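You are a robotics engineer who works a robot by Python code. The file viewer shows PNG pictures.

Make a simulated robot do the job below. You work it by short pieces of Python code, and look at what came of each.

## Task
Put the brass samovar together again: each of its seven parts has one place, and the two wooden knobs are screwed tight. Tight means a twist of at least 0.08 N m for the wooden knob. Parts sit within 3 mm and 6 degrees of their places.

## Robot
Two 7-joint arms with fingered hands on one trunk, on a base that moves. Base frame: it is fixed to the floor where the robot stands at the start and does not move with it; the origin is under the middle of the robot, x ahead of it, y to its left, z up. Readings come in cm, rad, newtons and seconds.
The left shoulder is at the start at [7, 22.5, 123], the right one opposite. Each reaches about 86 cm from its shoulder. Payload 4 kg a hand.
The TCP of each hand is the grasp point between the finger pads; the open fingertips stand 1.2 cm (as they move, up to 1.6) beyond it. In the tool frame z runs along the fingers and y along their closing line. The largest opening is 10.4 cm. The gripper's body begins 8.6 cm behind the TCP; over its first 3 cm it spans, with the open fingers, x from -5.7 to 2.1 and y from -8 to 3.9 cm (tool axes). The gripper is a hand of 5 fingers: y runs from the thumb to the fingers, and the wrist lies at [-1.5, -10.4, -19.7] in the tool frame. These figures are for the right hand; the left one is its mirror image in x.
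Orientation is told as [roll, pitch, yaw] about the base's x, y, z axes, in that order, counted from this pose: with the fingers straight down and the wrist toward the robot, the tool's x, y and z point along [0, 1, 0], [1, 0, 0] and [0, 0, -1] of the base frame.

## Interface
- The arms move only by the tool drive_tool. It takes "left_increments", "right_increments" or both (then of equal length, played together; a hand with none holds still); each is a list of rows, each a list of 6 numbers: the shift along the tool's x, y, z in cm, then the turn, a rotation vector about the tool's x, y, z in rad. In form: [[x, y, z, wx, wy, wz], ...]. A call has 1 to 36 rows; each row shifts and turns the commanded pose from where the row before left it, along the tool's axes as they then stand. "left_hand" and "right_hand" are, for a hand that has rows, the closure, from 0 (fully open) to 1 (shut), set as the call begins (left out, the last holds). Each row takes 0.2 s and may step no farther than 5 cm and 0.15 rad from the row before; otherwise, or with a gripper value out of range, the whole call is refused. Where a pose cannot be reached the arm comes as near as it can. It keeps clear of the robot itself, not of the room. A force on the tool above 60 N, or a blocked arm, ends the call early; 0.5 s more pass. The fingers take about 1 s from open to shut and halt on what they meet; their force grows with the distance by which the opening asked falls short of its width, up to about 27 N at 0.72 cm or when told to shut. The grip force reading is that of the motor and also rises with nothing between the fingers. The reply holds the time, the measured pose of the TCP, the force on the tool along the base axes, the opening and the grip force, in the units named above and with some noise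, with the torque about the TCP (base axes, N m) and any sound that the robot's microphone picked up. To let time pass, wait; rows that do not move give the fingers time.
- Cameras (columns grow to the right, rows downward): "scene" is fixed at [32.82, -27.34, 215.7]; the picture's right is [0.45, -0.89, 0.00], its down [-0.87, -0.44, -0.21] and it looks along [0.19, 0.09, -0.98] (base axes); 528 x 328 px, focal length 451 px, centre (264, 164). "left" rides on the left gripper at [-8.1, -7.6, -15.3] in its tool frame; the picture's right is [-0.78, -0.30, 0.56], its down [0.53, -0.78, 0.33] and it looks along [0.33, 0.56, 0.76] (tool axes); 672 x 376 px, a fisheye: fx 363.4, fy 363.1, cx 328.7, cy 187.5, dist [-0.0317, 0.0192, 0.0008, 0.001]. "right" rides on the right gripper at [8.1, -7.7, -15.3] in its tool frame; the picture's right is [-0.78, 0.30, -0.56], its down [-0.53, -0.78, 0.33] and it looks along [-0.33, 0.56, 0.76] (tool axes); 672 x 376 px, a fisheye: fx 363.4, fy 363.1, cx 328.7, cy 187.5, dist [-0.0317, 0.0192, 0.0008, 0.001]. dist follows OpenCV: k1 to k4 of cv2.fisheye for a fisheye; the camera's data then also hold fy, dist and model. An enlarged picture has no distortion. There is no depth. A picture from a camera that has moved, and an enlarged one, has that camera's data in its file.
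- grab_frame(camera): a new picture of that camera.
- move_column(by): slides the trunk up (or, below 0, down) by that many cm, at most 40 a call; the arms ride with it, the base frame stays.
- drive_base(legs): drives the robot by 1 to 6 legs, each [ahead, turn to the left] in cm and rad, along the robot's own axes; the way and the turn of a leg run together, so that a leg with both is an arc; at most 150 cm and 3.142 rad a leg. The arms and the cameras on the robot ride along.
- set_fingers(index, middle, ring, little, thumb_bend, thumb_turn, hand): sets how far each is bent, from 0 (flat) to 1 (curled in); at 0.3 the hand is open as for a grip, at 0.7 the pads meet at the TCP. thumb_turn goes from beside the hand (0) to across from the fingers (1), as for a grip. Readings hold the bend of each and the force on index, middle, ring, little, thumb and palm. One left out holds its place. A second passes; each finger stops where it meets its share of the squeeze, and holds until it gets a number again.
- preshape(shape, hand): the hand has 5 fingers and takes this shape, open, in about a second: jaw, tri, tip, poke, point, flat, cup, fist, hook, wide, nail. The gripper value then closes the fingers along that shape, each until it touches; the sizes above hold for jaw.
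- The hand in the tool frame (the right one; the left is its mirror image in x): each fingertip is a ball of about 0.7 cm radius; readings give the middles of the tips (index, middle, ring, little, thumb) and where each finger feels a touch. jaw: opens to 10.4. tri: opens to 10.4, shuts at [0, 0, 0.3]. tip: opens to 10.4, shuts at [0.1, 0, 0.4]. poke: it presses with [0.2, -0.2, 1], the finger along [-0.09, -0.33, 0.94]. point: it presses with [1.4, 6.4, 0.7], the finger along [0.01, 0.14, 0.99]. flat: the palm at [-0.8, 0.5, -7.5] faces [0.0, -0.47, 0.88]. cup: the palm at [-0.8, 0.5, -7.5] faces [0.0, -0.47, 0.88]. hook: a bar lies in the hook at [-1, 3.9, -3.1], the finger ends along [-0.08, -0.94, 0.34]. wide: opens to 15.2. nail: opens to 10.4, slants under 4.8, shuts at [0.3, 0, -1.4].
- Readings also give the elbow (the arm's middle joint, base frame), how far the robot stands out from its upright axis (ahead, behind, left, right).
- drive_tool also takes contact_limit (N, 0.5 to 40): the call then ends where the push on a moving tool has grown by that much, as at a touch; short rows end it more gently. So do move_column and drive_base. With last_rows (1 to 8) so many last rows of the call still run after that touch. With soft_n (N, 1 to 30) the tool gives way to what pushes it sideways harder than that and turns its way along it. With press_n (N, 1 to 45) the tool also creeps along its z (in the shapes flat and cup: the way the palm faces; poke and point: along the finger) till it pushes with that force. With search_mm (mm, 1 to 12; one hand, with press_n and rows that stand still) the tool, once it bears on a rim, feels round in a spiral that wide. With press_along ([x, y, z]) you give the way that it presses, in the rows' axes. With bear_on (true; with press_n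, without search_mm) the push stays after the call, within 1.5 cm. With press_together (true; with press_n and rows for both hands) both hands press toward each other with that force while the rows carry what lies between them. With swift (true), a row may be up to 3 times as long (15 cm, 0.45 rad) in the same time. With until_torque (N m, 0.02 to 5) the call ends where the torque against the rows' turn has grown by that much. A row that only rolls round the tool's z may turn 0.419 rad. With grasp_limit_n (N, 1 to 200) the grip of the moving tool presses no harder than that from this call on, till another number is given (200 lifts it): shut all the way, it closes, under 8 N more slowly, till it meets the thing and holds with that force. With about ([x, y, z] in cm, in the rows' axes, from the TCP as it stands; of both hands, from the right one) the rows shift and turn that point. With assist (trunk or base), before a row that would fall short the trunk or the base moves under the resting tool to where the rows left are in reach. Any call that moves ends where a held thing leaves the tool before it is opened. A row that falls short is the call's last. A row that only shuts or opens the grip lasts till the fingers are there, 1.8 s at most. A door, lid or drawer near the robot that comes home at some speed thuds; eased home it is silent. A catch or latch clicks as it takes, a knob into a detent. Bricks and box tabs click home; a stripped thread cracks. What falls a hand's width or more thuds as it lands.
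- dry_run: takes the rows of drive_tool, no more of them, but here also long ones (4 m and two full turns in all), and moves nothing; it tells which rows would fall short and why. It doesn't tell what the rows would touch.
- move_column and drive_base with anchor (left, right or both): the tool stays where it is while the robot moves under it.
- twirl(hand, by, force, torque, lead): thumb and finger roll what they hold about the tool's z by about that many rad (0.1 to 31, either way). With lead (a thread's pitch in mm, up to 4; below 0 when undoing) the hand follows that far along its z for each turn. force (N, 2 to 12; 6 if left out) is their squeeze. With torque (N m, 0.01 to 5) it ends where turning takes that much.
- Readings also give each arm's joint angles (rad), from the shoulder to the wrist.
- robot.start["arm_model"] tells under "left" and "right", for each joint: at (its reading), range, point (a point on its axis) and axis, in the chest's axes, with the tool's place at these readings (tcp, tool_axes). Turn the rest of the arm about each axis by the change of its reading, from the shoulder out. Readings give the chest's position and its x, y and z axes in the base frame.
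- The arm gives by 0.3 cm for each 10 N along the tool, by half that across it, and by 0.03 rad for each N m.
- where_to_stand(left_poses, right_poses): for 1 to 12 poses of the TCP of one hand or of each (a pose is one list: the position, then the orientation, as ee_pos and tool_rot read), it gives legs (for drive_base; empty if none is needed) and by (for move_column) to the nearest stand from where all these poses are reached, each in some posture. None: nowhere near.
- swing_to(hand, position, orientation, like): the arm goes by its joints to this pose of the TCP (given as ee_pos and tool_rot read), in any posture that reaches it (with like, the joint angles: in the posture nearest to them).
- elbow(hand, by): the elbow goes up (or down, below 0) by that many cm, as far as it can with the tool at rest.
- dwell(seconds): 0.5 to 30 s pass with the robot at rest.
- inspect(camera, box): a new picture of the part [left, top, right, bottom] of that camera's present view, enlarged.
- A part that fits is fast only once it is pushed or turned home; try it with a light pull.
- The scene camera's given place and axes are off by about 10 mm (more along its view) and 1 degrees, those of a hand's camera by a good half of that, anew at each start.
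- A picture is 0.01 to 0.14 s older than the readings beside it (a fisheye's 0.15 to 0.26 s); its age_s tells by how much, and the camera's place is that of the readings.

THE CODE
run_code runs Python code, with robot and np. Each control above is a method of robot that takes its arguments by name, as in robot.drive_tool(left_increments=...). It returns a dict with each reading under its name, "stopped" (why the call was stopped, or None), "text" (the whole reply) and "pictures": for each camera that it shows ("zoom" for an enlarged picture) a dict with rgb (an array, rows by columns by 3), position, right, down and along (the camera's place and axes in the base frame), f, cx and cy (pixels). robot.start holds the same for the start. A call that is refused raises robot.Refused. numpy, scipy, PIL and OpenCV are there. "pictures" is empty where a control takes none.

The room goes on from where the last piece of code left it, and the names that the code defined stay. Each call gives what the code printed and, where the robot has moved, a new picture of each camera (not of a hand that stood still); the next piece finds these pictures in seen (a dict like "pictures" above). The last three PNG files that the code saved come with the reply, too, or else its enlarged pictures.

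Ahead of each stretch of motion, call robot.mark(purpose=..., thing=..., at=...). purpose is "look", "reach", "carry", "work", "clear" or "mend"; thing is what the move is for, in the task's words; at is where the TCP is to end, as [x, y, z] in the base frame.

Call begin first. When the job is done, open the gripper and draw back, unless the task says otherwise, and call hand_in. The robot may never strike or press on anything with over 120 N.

Request:
begin()

```text
The code runs in /workdir/runs/start0.
clock: 0.0
left_ee_pos: [60.65, 0.66, 124.88]
left_tool_rot: [0.0, -0.001, 0.0]
left_wrist_force: [0.2, -0.1, -0.6]
left_moment: [0.01, -0.03, 0.0]
left_opening: 10.36
left_grip_force: 0.2
left_shape: jaw
left_bend: [0.3, 0.3, 0.3, 0.3, 0.3, 0.97]
left_finger forces: [0.1, 0.1, 0.0, 0.0, 0.0, 0.0]
left_fingertips: [[-0.58, 5.79, 0.38], [1.15, 5.92, 0.41], [2.82, 5.98, 0.01], [4.22, 5.75, -1.81], [0.13, -5.95, 0.23]]
left_joint angles: [1.862, 0.234, -1.311, 1.356, -1.944, 1.658, -2.082]
left_elbow: [37.87, 28.09, 132.75]
right_ee_pos: [38.14, -29.0, 127.82]
right_tool_rot: [0.0, -0.001, -0.002]
right_wrist_force: [1.1, -0.5, 0.5]
right_moment: [-0.02, -0.01, 0.01]
right_opening: 10.37
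right_grip_force: 0.1
right_shape: jaw
right_bend: [0.3, 0.3, 0.3, 0.3, 0.3, 0.97]
right_finger forces: [0.0, 0.0, 0.0, 0.0, 0.1, 0.1]
right_fingertips: [[0.62, 5.83, 0.34], [-1.16, 5.96, 0.38], [-2.74, 5.89, -0.01], [-4.23, 5.74, -1.89], [0.01, -5.92, 0.18]]
right_joint angles: [0.093, 2.009, 0.639, 2.185, -1.244, 1.391, -2.306]
right_elbow: [7.17, -51.79, 138.39]
trunk travel left (down, up): [-72.5, 21.5]
robot x, y, heading: [0.15, -0.04, 0.001]
stands out: [68.3, 27.0, 35.6, 59.8]
chest position: [0.14, -0.02, 123.05]
chest axes: [[1.0, 0.0, -0.0002], [0.0, 1.0, 0.0001], [0.0002, -0.0001, 1.0]]
at 0 s; pictures: scene, right, left
```

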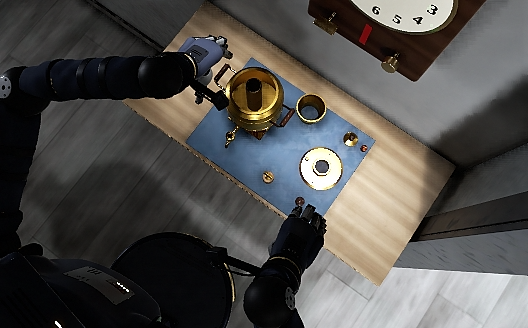

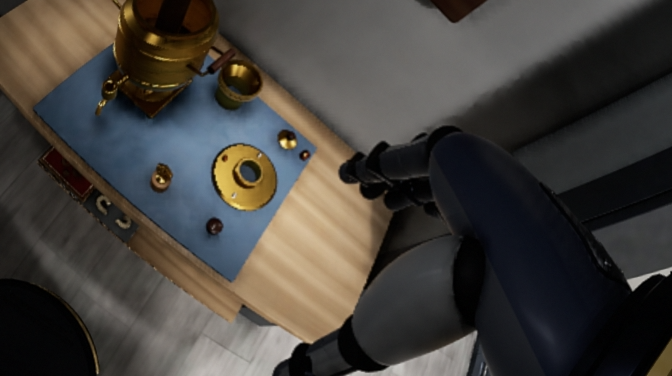

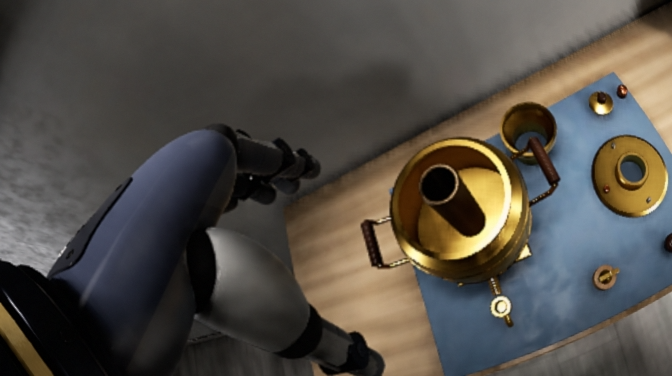

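```python
import numpy as np, cv2
from PIL import Image
print(robot.start.keys())
for k,v in robot.start['pictures'].items():
    print(k,{a:(b if a!='rgb' else b.shape) for a,b in v.items()})
def save(p,name,s=1):
    im=Image.fromarray(p['rgb'])
    if s!=1: im=im.resize((int(im.width*s),int(im.height*s)),Image.LANCZOS)
    im.save(name)
z1=robot.inspect(camera='scene',box=[200,50,390,220])
print(z1['text'])
save(z1['pictures']['zoom'],'a.png')
z2=robot.inspect(camera='right',box=[80,0,330,250])
save(z2['pictures']['zoom'],'b.png')
z3=robot.inspect(camera='left',box=[350,60,672,340])
save(z3['pictures']['zoom'],'c.png')
print({a:(b if a!='rgb' else b.shape) for a,b in z3['pictures']['zoom'].items()})
```

```text
dict_keys(['stopped', 'text', 'clock', 'left_ee_pos', 'left_tool_rot', 'left_wrist_force', 'left_moment', 'left_opening', 'left_grip_force', 'left_shape', 'left_bend', 'left_finger forces', 'left_fingertips', 'left_joint angles', 'left_elbow', 'right_ee_pos', 'right_tool_rot', 'right_wrist_force', 'right_moment', 'right_opening', 'right_grip_force', 'right_shape', 'right_bend', 'right_finger forces', 'right_fingertips', 'right_joint angles', 'right_elbow', 'trunk travel left (down, up)', 'robot x, y, heading', 'stands out', 'chest position', 'chest axes', 'pictures', 'arm_model'])
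scene {'position': array([ 32.82, -27.34, 215.7 ]), 'right': array([ 0.454, -0.891,  0.   ]), 'down': array([-0.8715, -0.4441, -0.2081]), 'along': array([ 0.1854,  0.0945, -0.9781]), 'f': 450.6, 'cx': 264.0, 'cy': 164.0, 'age_s': 0.097, 'rgb': (328, 528, 3)}
right {'position': array([ 30.59, -20.98, 142.98]), 'right': array([ 0.2956, -0.7768,  0.556 ]), 'down': array([-0.7777, -0.5337, -0.3321]), 'along': array([ 0.5547, -0.3343, -0.762 ]), 'f': 363.4, 'cx': 328.7, 'cy': 187.5, 'fy': 363.1, 'dist': array([-0.0317,  0.0192,  0.0008,  0.001 ]), 'model': 'fisheye', 'age_s': 0.183, 'rgb': (376, 672, 3)}
left {'position': array([ 53.12,  -7.35, 140.09]), 'right': array([-0.296 , -0.7754, -0.5578]), 'down': array([-0.7767,  0.5353, -0.3321]), 'along': array([ 0.5561,  0.3349, -0.7606]), 'f': 363.4, 'cx': 328.7, 'cy': 187.5, 'fy': 363.1, 'dist': array([-0.0317,  0.0192,  0.0008,  0.001 ]), 'model': 'fisheye', 'age_s': 0.194, 'rgb': (376, 672, 3)}
1.93 times; it has an f, cx and cy of its own
{'position': array([ 53.12,  -7.35, 140.09]), 'right': array([-0.296 , -0.7754, -0.5578]), 'down': array([-0.7767,  0.5353, -0.3321]), 'along': array([ 0.5561,  0.3349, -0.7606]), 'f': 444.8, 'cx': -26.2, 'cy': 306.2, 'age_s': 0.194, 'rgb': (672, 672, 3)}
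at 0 s; pictures: a.png, b.png, c.png
```

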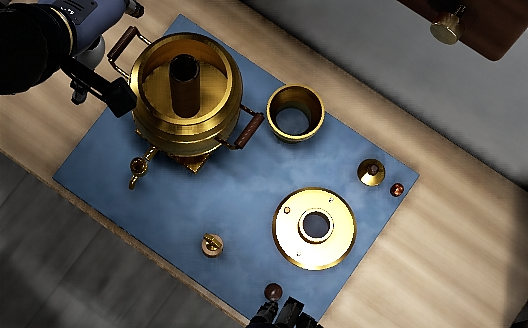

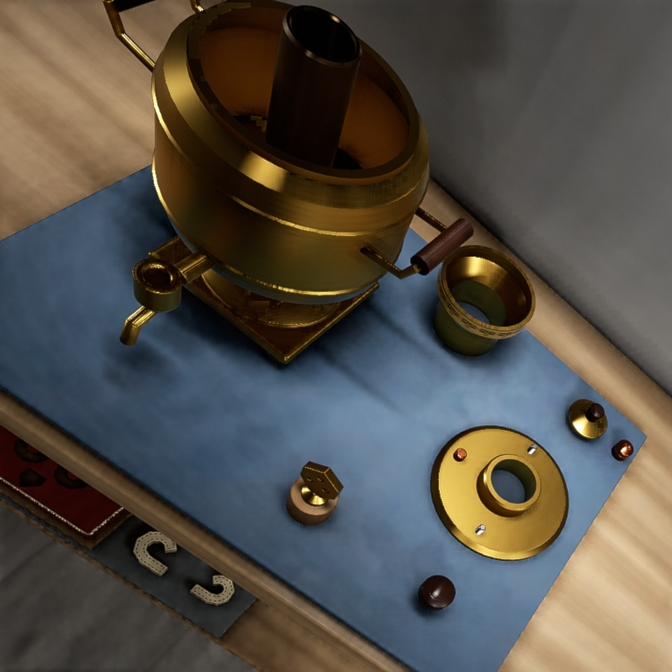

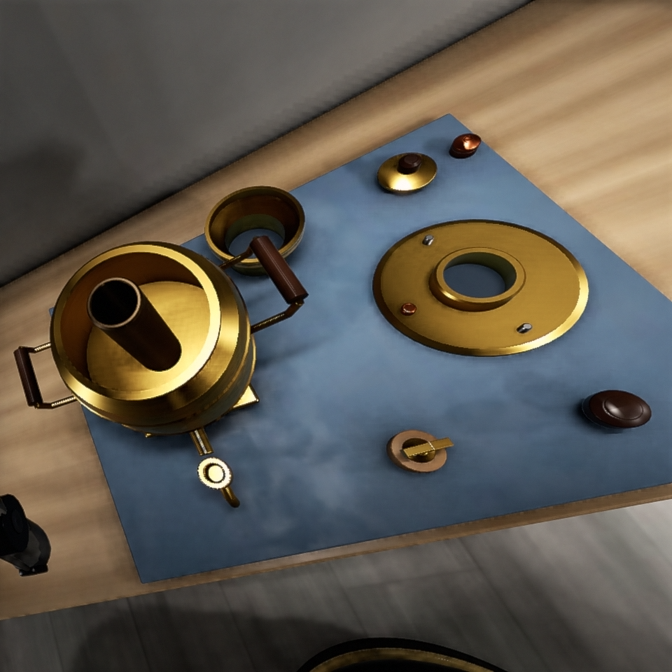

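```python
def Z(cam,box,name=None):
    z=robot.inspect(camera=cam,box=[int(b) for b in box])['pictures']['zoom']
    if name: save(z,name)
    return z
zs1=Z('scene',[290,120,380,210],'a.png')
zs2=Z('scene',[205,55,305,155],'b.png')
zs3=Z('scene',[120,0,300,150],'c.png')
```

```text
at 0 s; pictures: a.png, b.png, c.png
```

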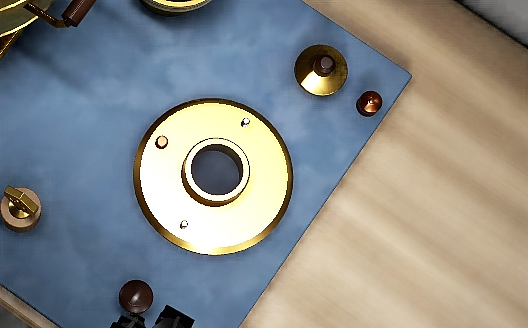

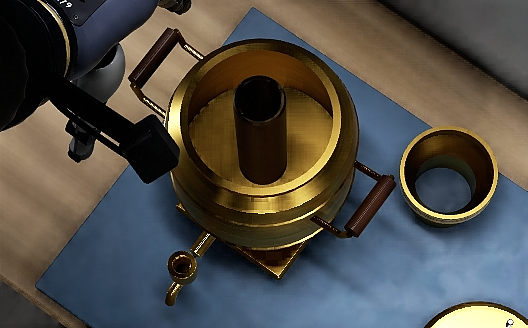

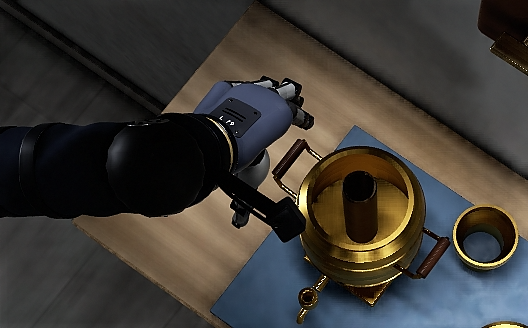

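```python
zr1=Z('right',[200,120,320,240],'a.png')
zl1=Z('left',[572,75,672,225],'b.png')
zr2=Z('right',[85,0,225,130],'c.png')
```

```text
at 0 s; pictures: a.png, b.png, c.png
```

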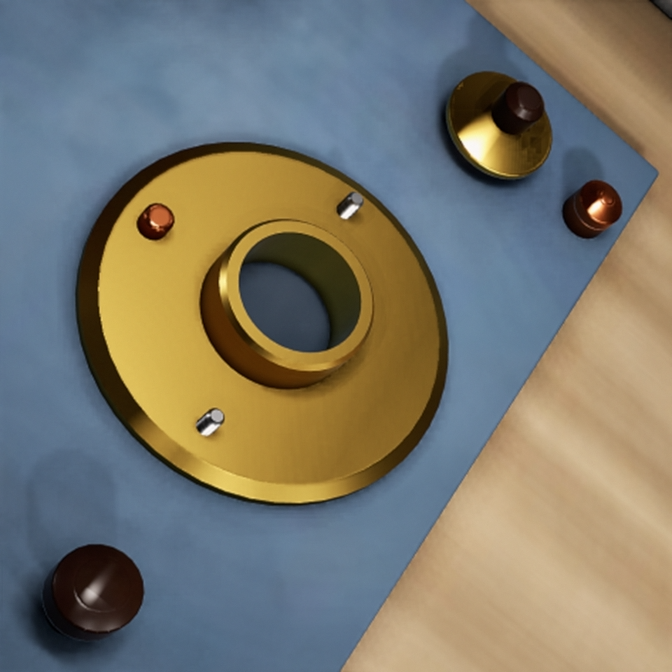

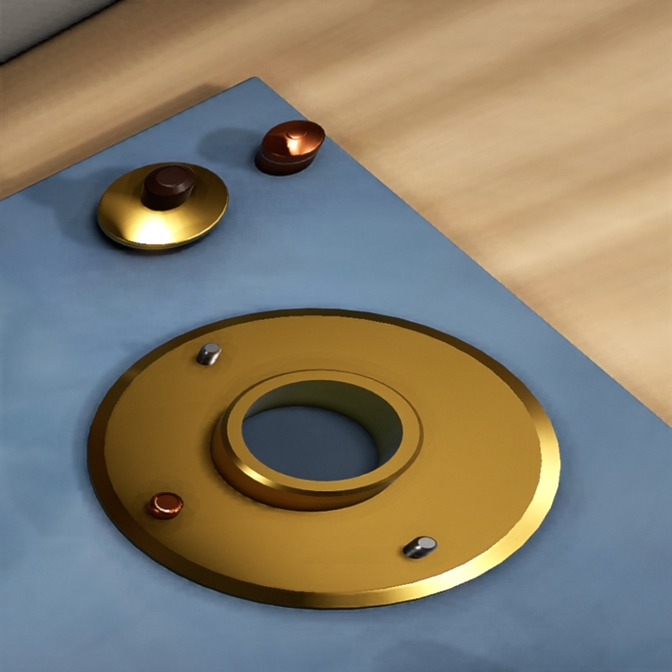

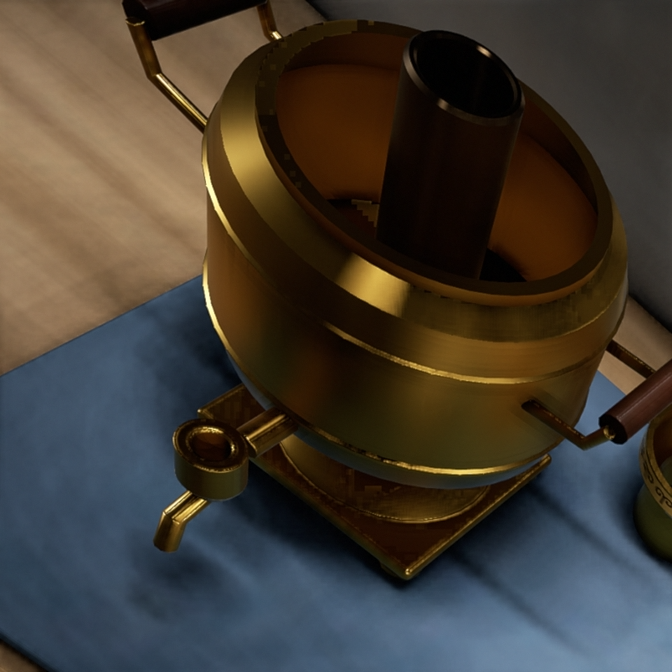

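```python
from scipy.spatial.transform import Rotation as Rot
from scipy.optimize import least_squares
np.set_printoptions(precision=3,suppress=True,linewidth=150)
def ray(p,u,v):
    x=(u-p['cx'])/p['f']; y=(v-p['cy'])/p.get('fy',p['f'])
    if p.get('model')=='fisheye':
        td=np.hypot(x,y); k=p['dist']; t=td
        for _ in range(20):
            t=td/(1+k[0]*t**2+k[1]*t**4+k[2]*t**6+k[3]*t**8)
        s=np.sin(t)/max(td,1e-9)
        d=np.array([x*s,y*s,np.cos(t)])
    else: d=np.array([x,y,1.])
    d=d[0]*p['right']+d[1]*p['down']+d[2]*p['along']
    return np.array(p['position'],float),d/np.linalg.norm(d)
def proj(p,X):
    X=np.atleast_2d(X)-p['position']
    x=X@p['right'];y=X@p['down'];z=X@p['along']
    if p.get('model')=='fisheye':
        r=np.hypot(x,y);t=np.arctan2(r,z);k=p['dist']
        td=t*(1+k[0]*t**2+k[1]*t**4+k[2]*t**6+k[3]*t**8)
        u=x/r*td;v=y/r*td
    else: u=x/z;v=y/z
    return np.stack([p['cx']+p['f']*u,p['cy']+p.get('fy',p['f'])*v],-1).squeeze()
def tri(*obs):
    A=np.zeros((3,3));b=np.zeros(3);rs=[]
    for p,u,v in obs:
        o,d=ray(p,u,v);M=np.eye(3)-np.outer(d,d);A+=M;b+=M@o;rs.append((o,M))
    X=np.linalg.solve(A,b)
    return X,np.array([np.linalg.norm(M@(X-o)) for o,M in rs])
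def onz(p,u,v,z):
    o,d=ray(p,u,v);return o+d*(z-o[2])/d[2]
Zs=z1['pictures']['zoom'];Zr=z2['pictures']['zoom'];Zl=z3['pictures']['zoom']
print('mat corner',tri((zs1,411,75),(zr1,658,172),(zl1,256,76)))
print('stud far',tri((zs1,246,121),(zr1,356,199),(zl1,211,348)))
print('stud near',tri((zs1,184,223),(zr1,216,415),(zl1,426,542)))
print('vent',tri((zs1,161,141),(zr1,159,215),(zl1,166,502)))
print('lid collar top',tri((zs1,216,169),(zr1,300,292),(zl1,323,431)))
print('cap top',tri((zs1,327,62),(zr1,524,97),(zl1,173,176)))
print('ventcap top',tri((zs1,372,101),(zr1,603,198),(zl1,297,134)))
print('knob top',tri((zs1,136,294),(zr1,98,586),(Zl,622,408)))
print('key top',tri((zs1,19,199),(Zr,323,470),(Zl,430,447)))
print('chimney top',tri((zs2,260,100),(zr2,467,73),(Zl,114,303)))
print('tap top',tri((zs2,181,264),(zr2,210,443),(Zl,214,472)))
print('crown top',tri((zs2,449,172),(Zr,487,285),(Zl,255,224)))
print('mat corner near-left',tri((zs2,35,288),(Zl,142,583)))
S0=robot.start['pictures']
print('mat corner near-left',tri((zs2,35,288),(Zl,142,583),(S0['right'],34,108)))
print(robot.start['arm_model'])
```

```text
mat corner (array([ 79.593, -40.885,  84.573]), array([0.458, 0.382, 0.249]))
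stud far (array([ 69.149, -30.413,  86.128]), array([0.323, 0.302, 0.32 ]))
stud near (array([ 59.069, -29.701,  86.352]), array([0.271, 0.128, 0.345]))
vent (array([ 64.422, -25.011,  85.933]), array([0.342, 0.227, 0.36 ]))
lid collar top (array([ 63.976, -30.012,  87.413]), array([0.289, 0.201, 0.377]))
cap top (array([ 76.185, -33.989,  87.668]), array([0.448, 0.443, 0.255]))
ventcap top (array([ 75.47 , -38.749,  86.273]), array([0.435, 0.405, 0.239]))
knob top (array([ 51.782, -28.856,  87.725]), array([0.424, 0.071, 0.375]))
key top (array([ 53.698, -17.307,  91.9  ]), array([0.537, 0.194, 0.408]))
chimney top (array([ 69.077,  -4.874, 109.61 ]), array([1.008, 0.51 , 0.708]))
tap top (array([57.531, -3.312, 96.455]), array([0.892, 0.381, 0.53 ]))
crown top (array([ 77.27 , -19.253,  91.526]), array([0.754, 0.654, 0.454]))
mat corner near-left (array([51.503,  7.308, 93.066]), array([0.292, 0.292]))
mat corner near-left (array([51.7  ,  9.444, 85.907]), array([0.926, 0.565, 0.467]))
{'left': {'at': [1.86296, 0.23422, -1.31092, 1.35612, -1.94482, 1.65876, -2.08165], 'range': [[-1.15192, 2.96706], [-0.40143, 2.56563], [-2.56563, 2.56563], [0.03491, 2.51327], [-2.86234, 2.86234], [-2.00713, 2.00713], [-3.00197, 3.00197]], 'point': [[6.98, 15.52, 0.01], [6.98, 22.52, 0.0], [16.2, 24.82, 2.78], [38.0, 28.3, 9.88], [43.09, 20.53, 13.9], [50.17, 2.22, 21.56], [53.48, 2.21, 17.17]], 'axis': [[0.0, -1.0, 0.0001], [-0.2882, 0.0001, 0.9576], [-0.9314, -0.2322, -0.2803], [0.3357, -0.2501, -0.9082], [-0.3359, 0.8689, -0.3634], [0.6966, 0.4889, 0.5251], [-0.602, 0.0001, 0.7985]], 'slides': [False, False, False, False, False, False, False], 'tcp': [60.62, 0.71, 1.84], 'tool_axes': [[0.0, 1.0, -0.0001], [1.0, 0.0, 0.0002], [0.0002, -0.0001, -1.0]]}, 'right': {'at': [0.09198, 2.00922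, 0.63862, 2.18515, -1.24459, 1.39173, -2.30593], 'range': [[-1.15192, 2.96706], [-0.40143, 2.56563], [-2.56563, 2.56563], [0.03491, 2.51327], [-2.86234, 2.86234], [-2.00713, 2.00713], [-3.00197, 3.00197]], 'point': [[6.98, -15.48, 0.01], [6.98, -22.48, 0.01], [6.59, -31.45, 4.2], [7.19, -51.85, 15.19], [14.29, -45.81, 19.12], [27.68, -30.45, 24.51], [31.0, -30.45, 20.12]], 'axis': [[0.0, -1.0, 0.0001], [-0.9958, 0.0, -0.0919], [-0.039, -0.9054, 0.4228], [-0.6604, 0.3409, 0.669], [0.6352, 0.7288, 0.2557], [-0.5909, 0.6718, -0.4467], [0.6025, -0.0007, -0.7981]], 'slides': [False, False, False, False, False, False, False], 'tcp': [38.15, -28.96, 4.79], 'tool_axes': [[0.0016, 1.0, 0.0004], [1.0, -0.0016, 0.0009], [0.0009, 0.0004, -1.0]]}}
at 0 s; pictures: none, as the robot has not moved
```

```python
za=Z('right',[135,150,195,210],'a.png')
zb=Z('right',[200,50,275,125],'b.png')
zc=Z('left',[480,90,590,200],'c.png')
```

```text
at 0 s; pictures: a.png, b.png, c.png
```

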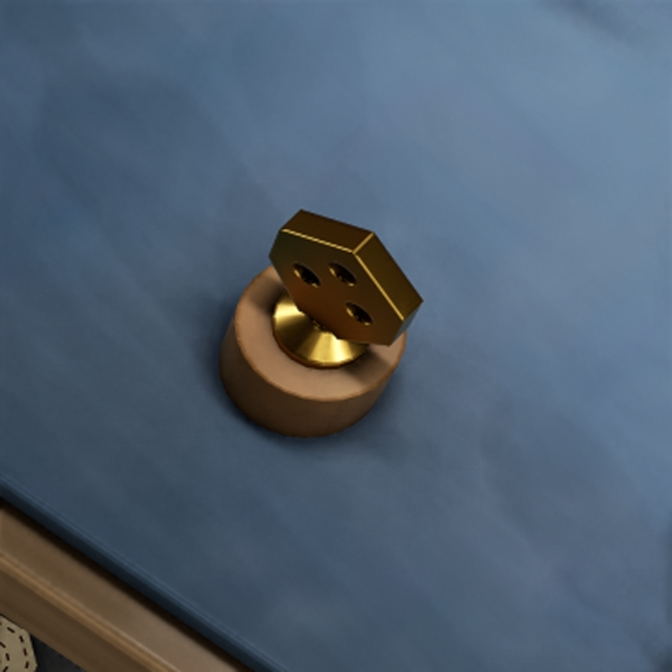

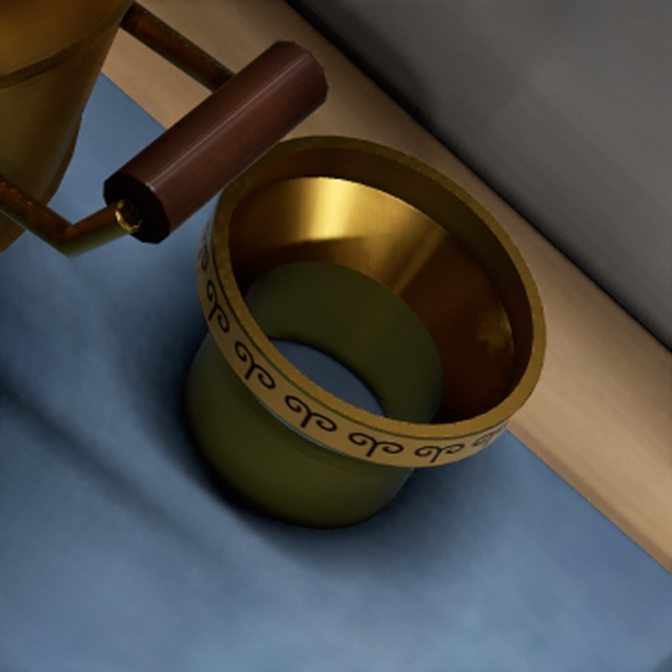

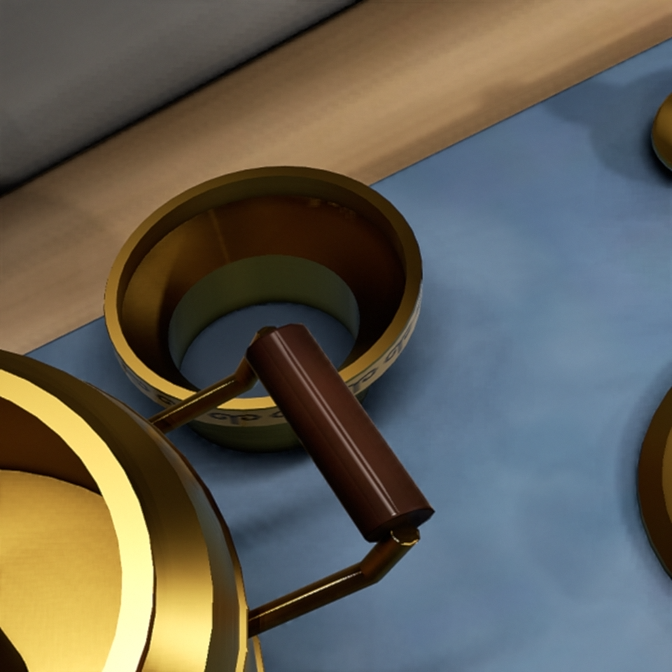

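```python
zd=Z('right',[0,80,380,376],'a.png')
ze=Z('left',[280,130,560,376],'b.png')
zf=Z('scene',[250,130,470,300],'c.png')
```

```text
at 0 s; pictures: a.png, b.png, c.png
```

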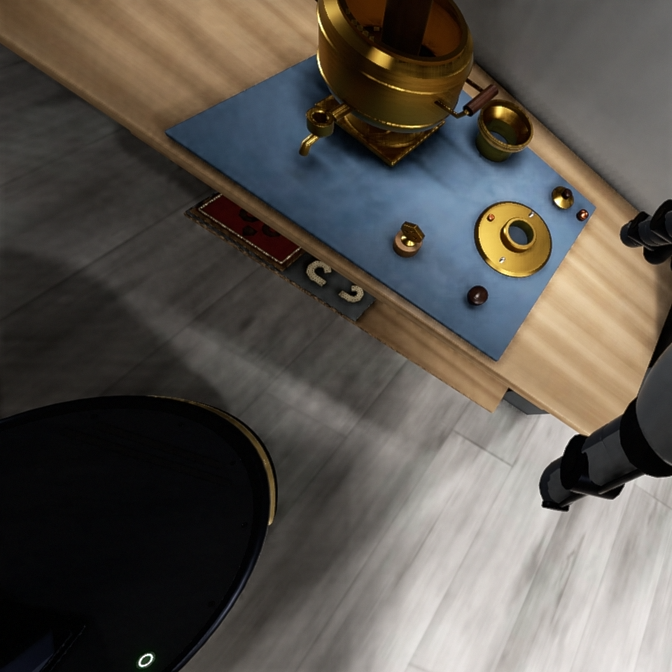

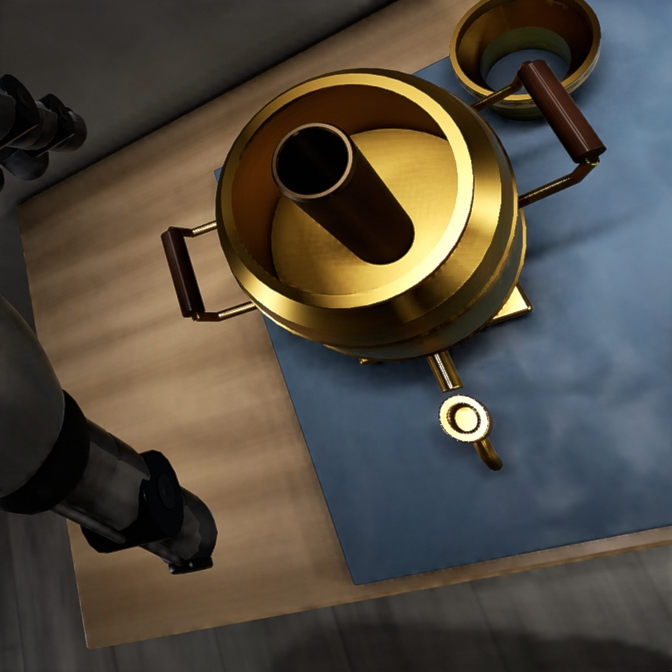

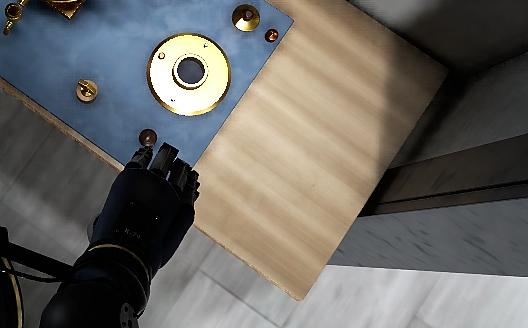

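```python
def ortho(p,z,x0,x1,y0,y1,s=10):
    # picture: up = +x, left = +y
    xs=np.arange(x1,x0,-1/s);ys=np.arange(y1,y0,-1/s)
    X,Y=np.meshgrid(xs,ys,indexing='ij')
    uv=proj(p,np.stack([X.ravel(),Y.ravel(),np.full(X.size,z)],-1)).astype(np.float32)
    return cv2.remap(p['rgb'],uv[:,0].reshape(X.shape),uv[:,1].reshape(X.shape),cv2.INTER_CUBIC)
def grid(im,x0,x1,y0,y1,s=10,step=10):
    im=im.copy()
    for x in np.arange(np.ceil(x0/step)*step,x1,step):
        r=int(round((x1-x)*s));cv2.line(im,(0,r),(im.shape[1],r),(255,255,255),1);cv2.putText(im,'%g'%x,(2,r-2),0,0.4,(255,0,0),1)
    for y in np.arange(np.ceil(y0/step)*step,y1,step):
        c=int(round((y1-y)*s));cv2.line(im,(c,0),(c,im.shape[0]),(255,255,255),1);cv2.putText(im,'%g'%y,(c+2,12),0,0.4,(255,0,0),1)
    return im
for n,p in zip('abc',[S0['scene'],S0['right'],S0['left']]):
    Image.fromarray(grid(ortho(p,84.7,35,100,-70,35,8),35,100,-70,35,8)).save(n+'.png')
```

```text
at 0 s; pictures: a.png, b.png, c.png
```

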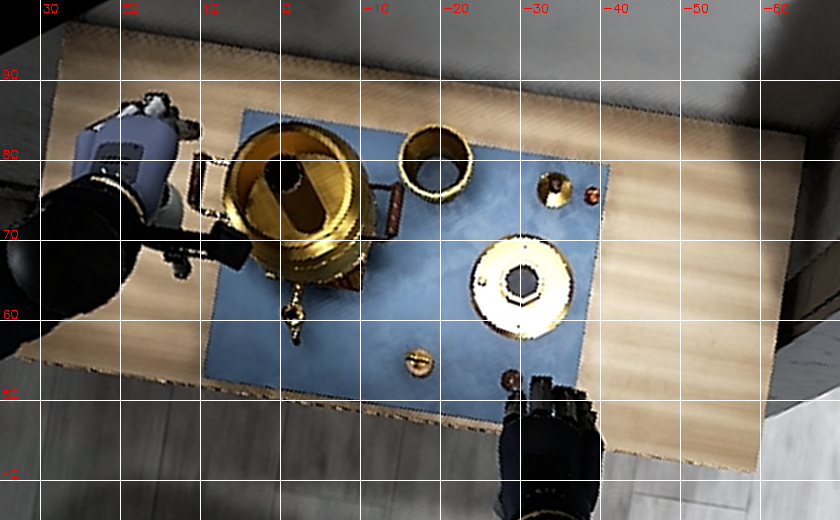

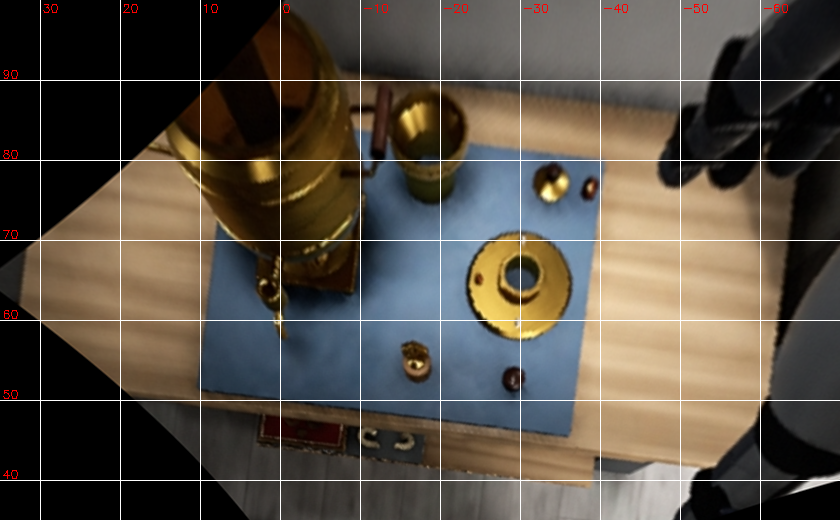

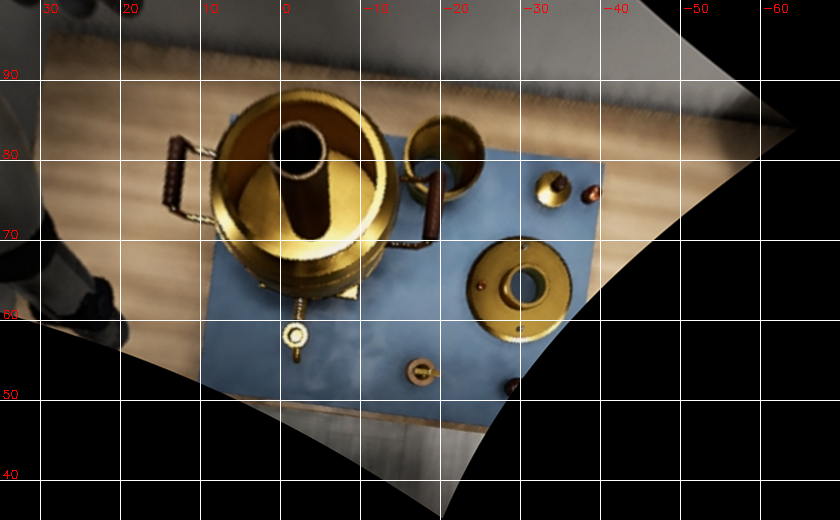

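```python
import pickle
CAL={'scene':np.zeros(6),'left':np.zeros(6),'right':np.zeros(6)}
def corr(p,cal=None):
    d=(cal or CAL)[p['cam']]
    R=np.stack([p['right'],p['down'],p['along']],1)
    U,_,Vt=np.linalg.svd(R);R=U@Vt
    R2=R@Rot.from_rotvec(d[:3]).as_matrix()
    q=dict(p);q['position']=p['position']+R@d[3:];q['right'],q['down'],q['along']=R2.T
    return q
def full(cam):
    p=robot.grab_frame(camera=cam)['pictures'][cam];p['cam']=cam;return p
def zoom_at(cam,X,rad,fp=None,name=None):
    fp=fp or full(cam);q=corr(fp)
    X=np.array(X,float)
    pts=X+rad*np.array([q['right'],-q['right'],q['down'],-q['down'],q['along'],-q['along']])
    uv=proj(q,pts);c=proj(q,X)
    h=np.abs(uv-c).max()
    H,W=fp['rgb'].shape[:2]
    if cam=='scene': hx,hy=max(h*528/328,44),max(h,27.5)
    else: hx=hy=max(h,40)
    b=[max(0,c[0]-hx),max(0,c[1]-hy),min(W,c[0]+hx),min(H,c[1]+hy)]
    if b[2]-b[0]<10 or b[3]-b[1]<10: return None
    z=Z(cam,b,name);z['cam']=cam;return z
T0={'lid':((64,-30,86),7.5),'cap':((76,-36.5,86),5),'knob':((51.8,-28.9,86),3),'key':((53.7,-17.3,88),4.5),'crown':((77.3,-19.3,88),6),
 'top':((68.5,-5,106),8.5),'tap':((57.5,-3.3,95),4),'c_fr':((79.6,-40.9,84.7),2),'c_nl':((52,9.6,84.7),2),'c_fl':((86,4.5,84.7),2),'c_nr':((45.6,-36,84.7),2),'base':((63,-9,86),4)}
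V={}
F={}
for cam in ['scene','right','left']:
    fp=full(cam);F[0,cam]=fp
    for k,(X,r) in T0.items():
        z=zoom_at(cam,X,r,fp)
        if z is not None: V[0,cam,k]=z
print([(k,v['rgb'].shape,round(v['f'])) for k,v in V.items()])
save(V[0,'scene','top'],'a.png',2);save(V[0,'left','top'],'b.png');save(V[0,'right','top'],'c.png')
```

```text
[((0, 'scene', 'lid'), (328, 528, 3), 2687), ((0, 'scene', 'cap'), (328, 528, 3), 2687), ((0, 'scene', 'knob'), (328, 528, 3), 2687), ((0, 'scene', 'key'), (328, 528, 3), 2687), ((0, 'scene', 'crown'), (328, 528, 3), 2687), ((0, 'scene', 'top'), (328, 528, 3), 2239), ((0, 'scene', 'tap'), (328, 528, 3), 2687), ((0, 'scene', 'c_fr'), (328, 528, 3), 2687), ((0, 'scene', 'c_nl'), (328, 528, 3), 2687), ((0, 'scene', 'c_fl'), (328, 528, 3), 2687), ((0, 'scene', 'c_nr'), (328, 528, 3), 2687), ((0, 'scene', 'base'), (328, 528, 3), 2687), ((0, 'right', 'lid'), (672, 672, 3), 2507), ((0, 'right', 'cap'), (672, 672, 3), 2507), ((0, 'right', 'knob'), (672, 672, 3), 2507), ((0, 'right', 'key'), (672, 672, 3), 2346), ((0, 'right', 'crown'), (672, 672, 3), 2507), ((0, 'right', 'top'), (672, 672, 3), 1486), ((0, 'right', 'tap'), (672, 672, 3), 1713), ((0, 'right', 'c_fr'), (672, 672, 3), 2507), ((0, 'right', 'c_nl'), (672, 672, 3), 1266), ((0, 'right', 'c_fl'), (672, 672, 3), 1969), ((0, 'right', 'c_nr'), (672, 672, 3), 2507), ((0, 'right', 'base'), (672, 672, 3), 2095), ((0, 'left', 'lid'), (672, 672, 3), 1114), ((0, 'left', 'cap'), (672, 672, 3), 1220), ((0, 'left', 'knob'), (672, 672, 3), 1894), ((0, 'left', 'key'), (672, 672, 3), 1298), ((0, 'left', 'crown'), (672, 672, 3), 1979), ((0, 'left', 'top'), (672, 672, 3), 1230), ((0, 'left', 'tap'), (672, 672, 3), 1995), ((0, 'left', 'c_fr'), (672, 672, 3), 1141), ((0, 'left', 'c_nl'), (672,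 672, 3), 2300), ((0, 'left', 'c_fl'), (672, 672, 3), 2507), ((0, 'left', 'base'), (672, 672, 3), 1979)]
at 0 s; pictures: a.png, b.png, c.png
```

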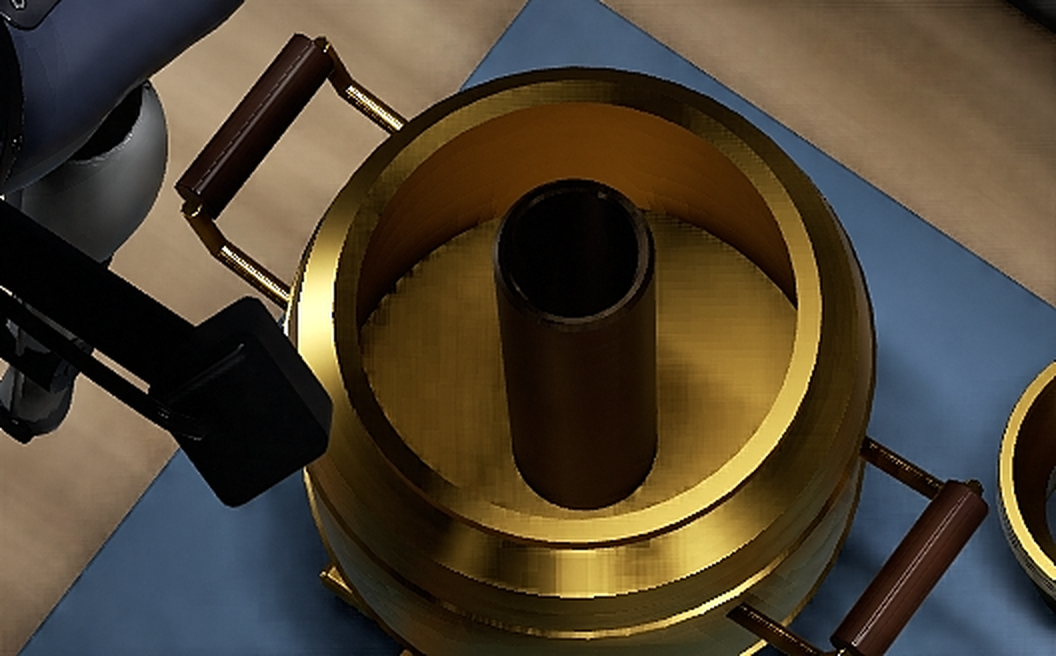

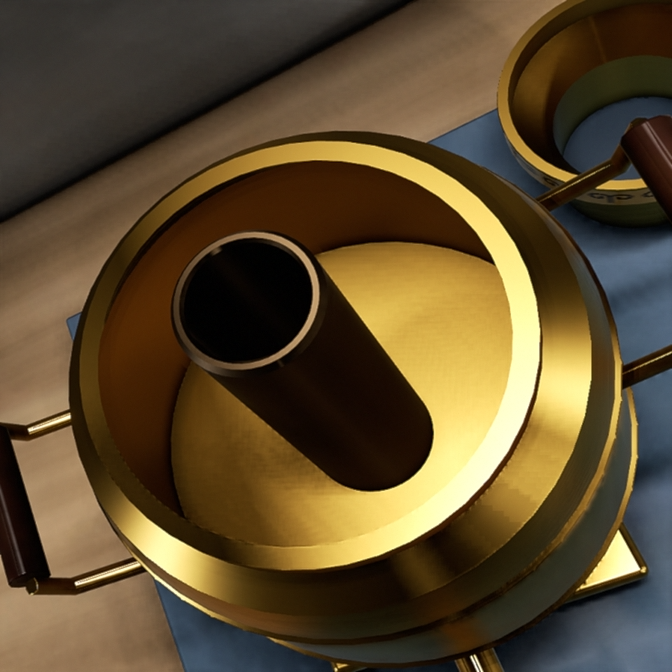

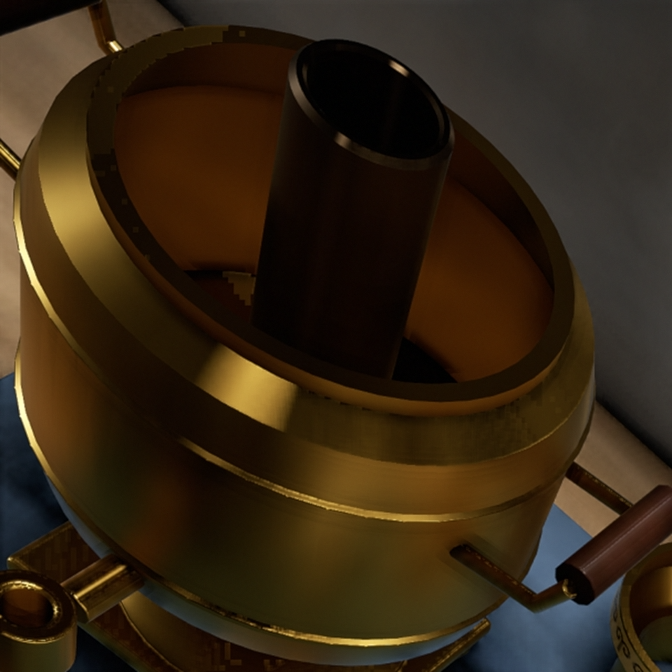

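```python
def sheet(ims,name,cols=3,size=None,labels=None):
    ims=[i['rgb'] if isinstance(i,dict) else i for i in ims]
    h=max(i.shape[0] for i in ims);w=max(i.shape[1] for i in ims)
    rows=(len(ims)+cols-1)//cols
    out=np.zeros((rows*h,min(cols,len(ims))*w,3),np.uint8)
    for k,i in enumerate(ims):
        r,c=divmod(k,cols);out[r*h:r*h+i.shape[0],c*w:c*w+i.shape[1]]=i
    Image.fromarray(out).save(name)
sheet([V[0,'scene',k] for k in ['c_fr','c_nl','c_fl','lid','cap','tap']],'a.png',2)
sheet([V[0,'right',k] for k in ['c_fr','c_nl','c_nr','lid']],'b.png',2)
sheet([V[0,'left',k] for k in ['c_fr','c_nl','c_fl','lid']],'c.png',2)
```

```text
at 0 s; pictures: a.png, b.png, c.png
```

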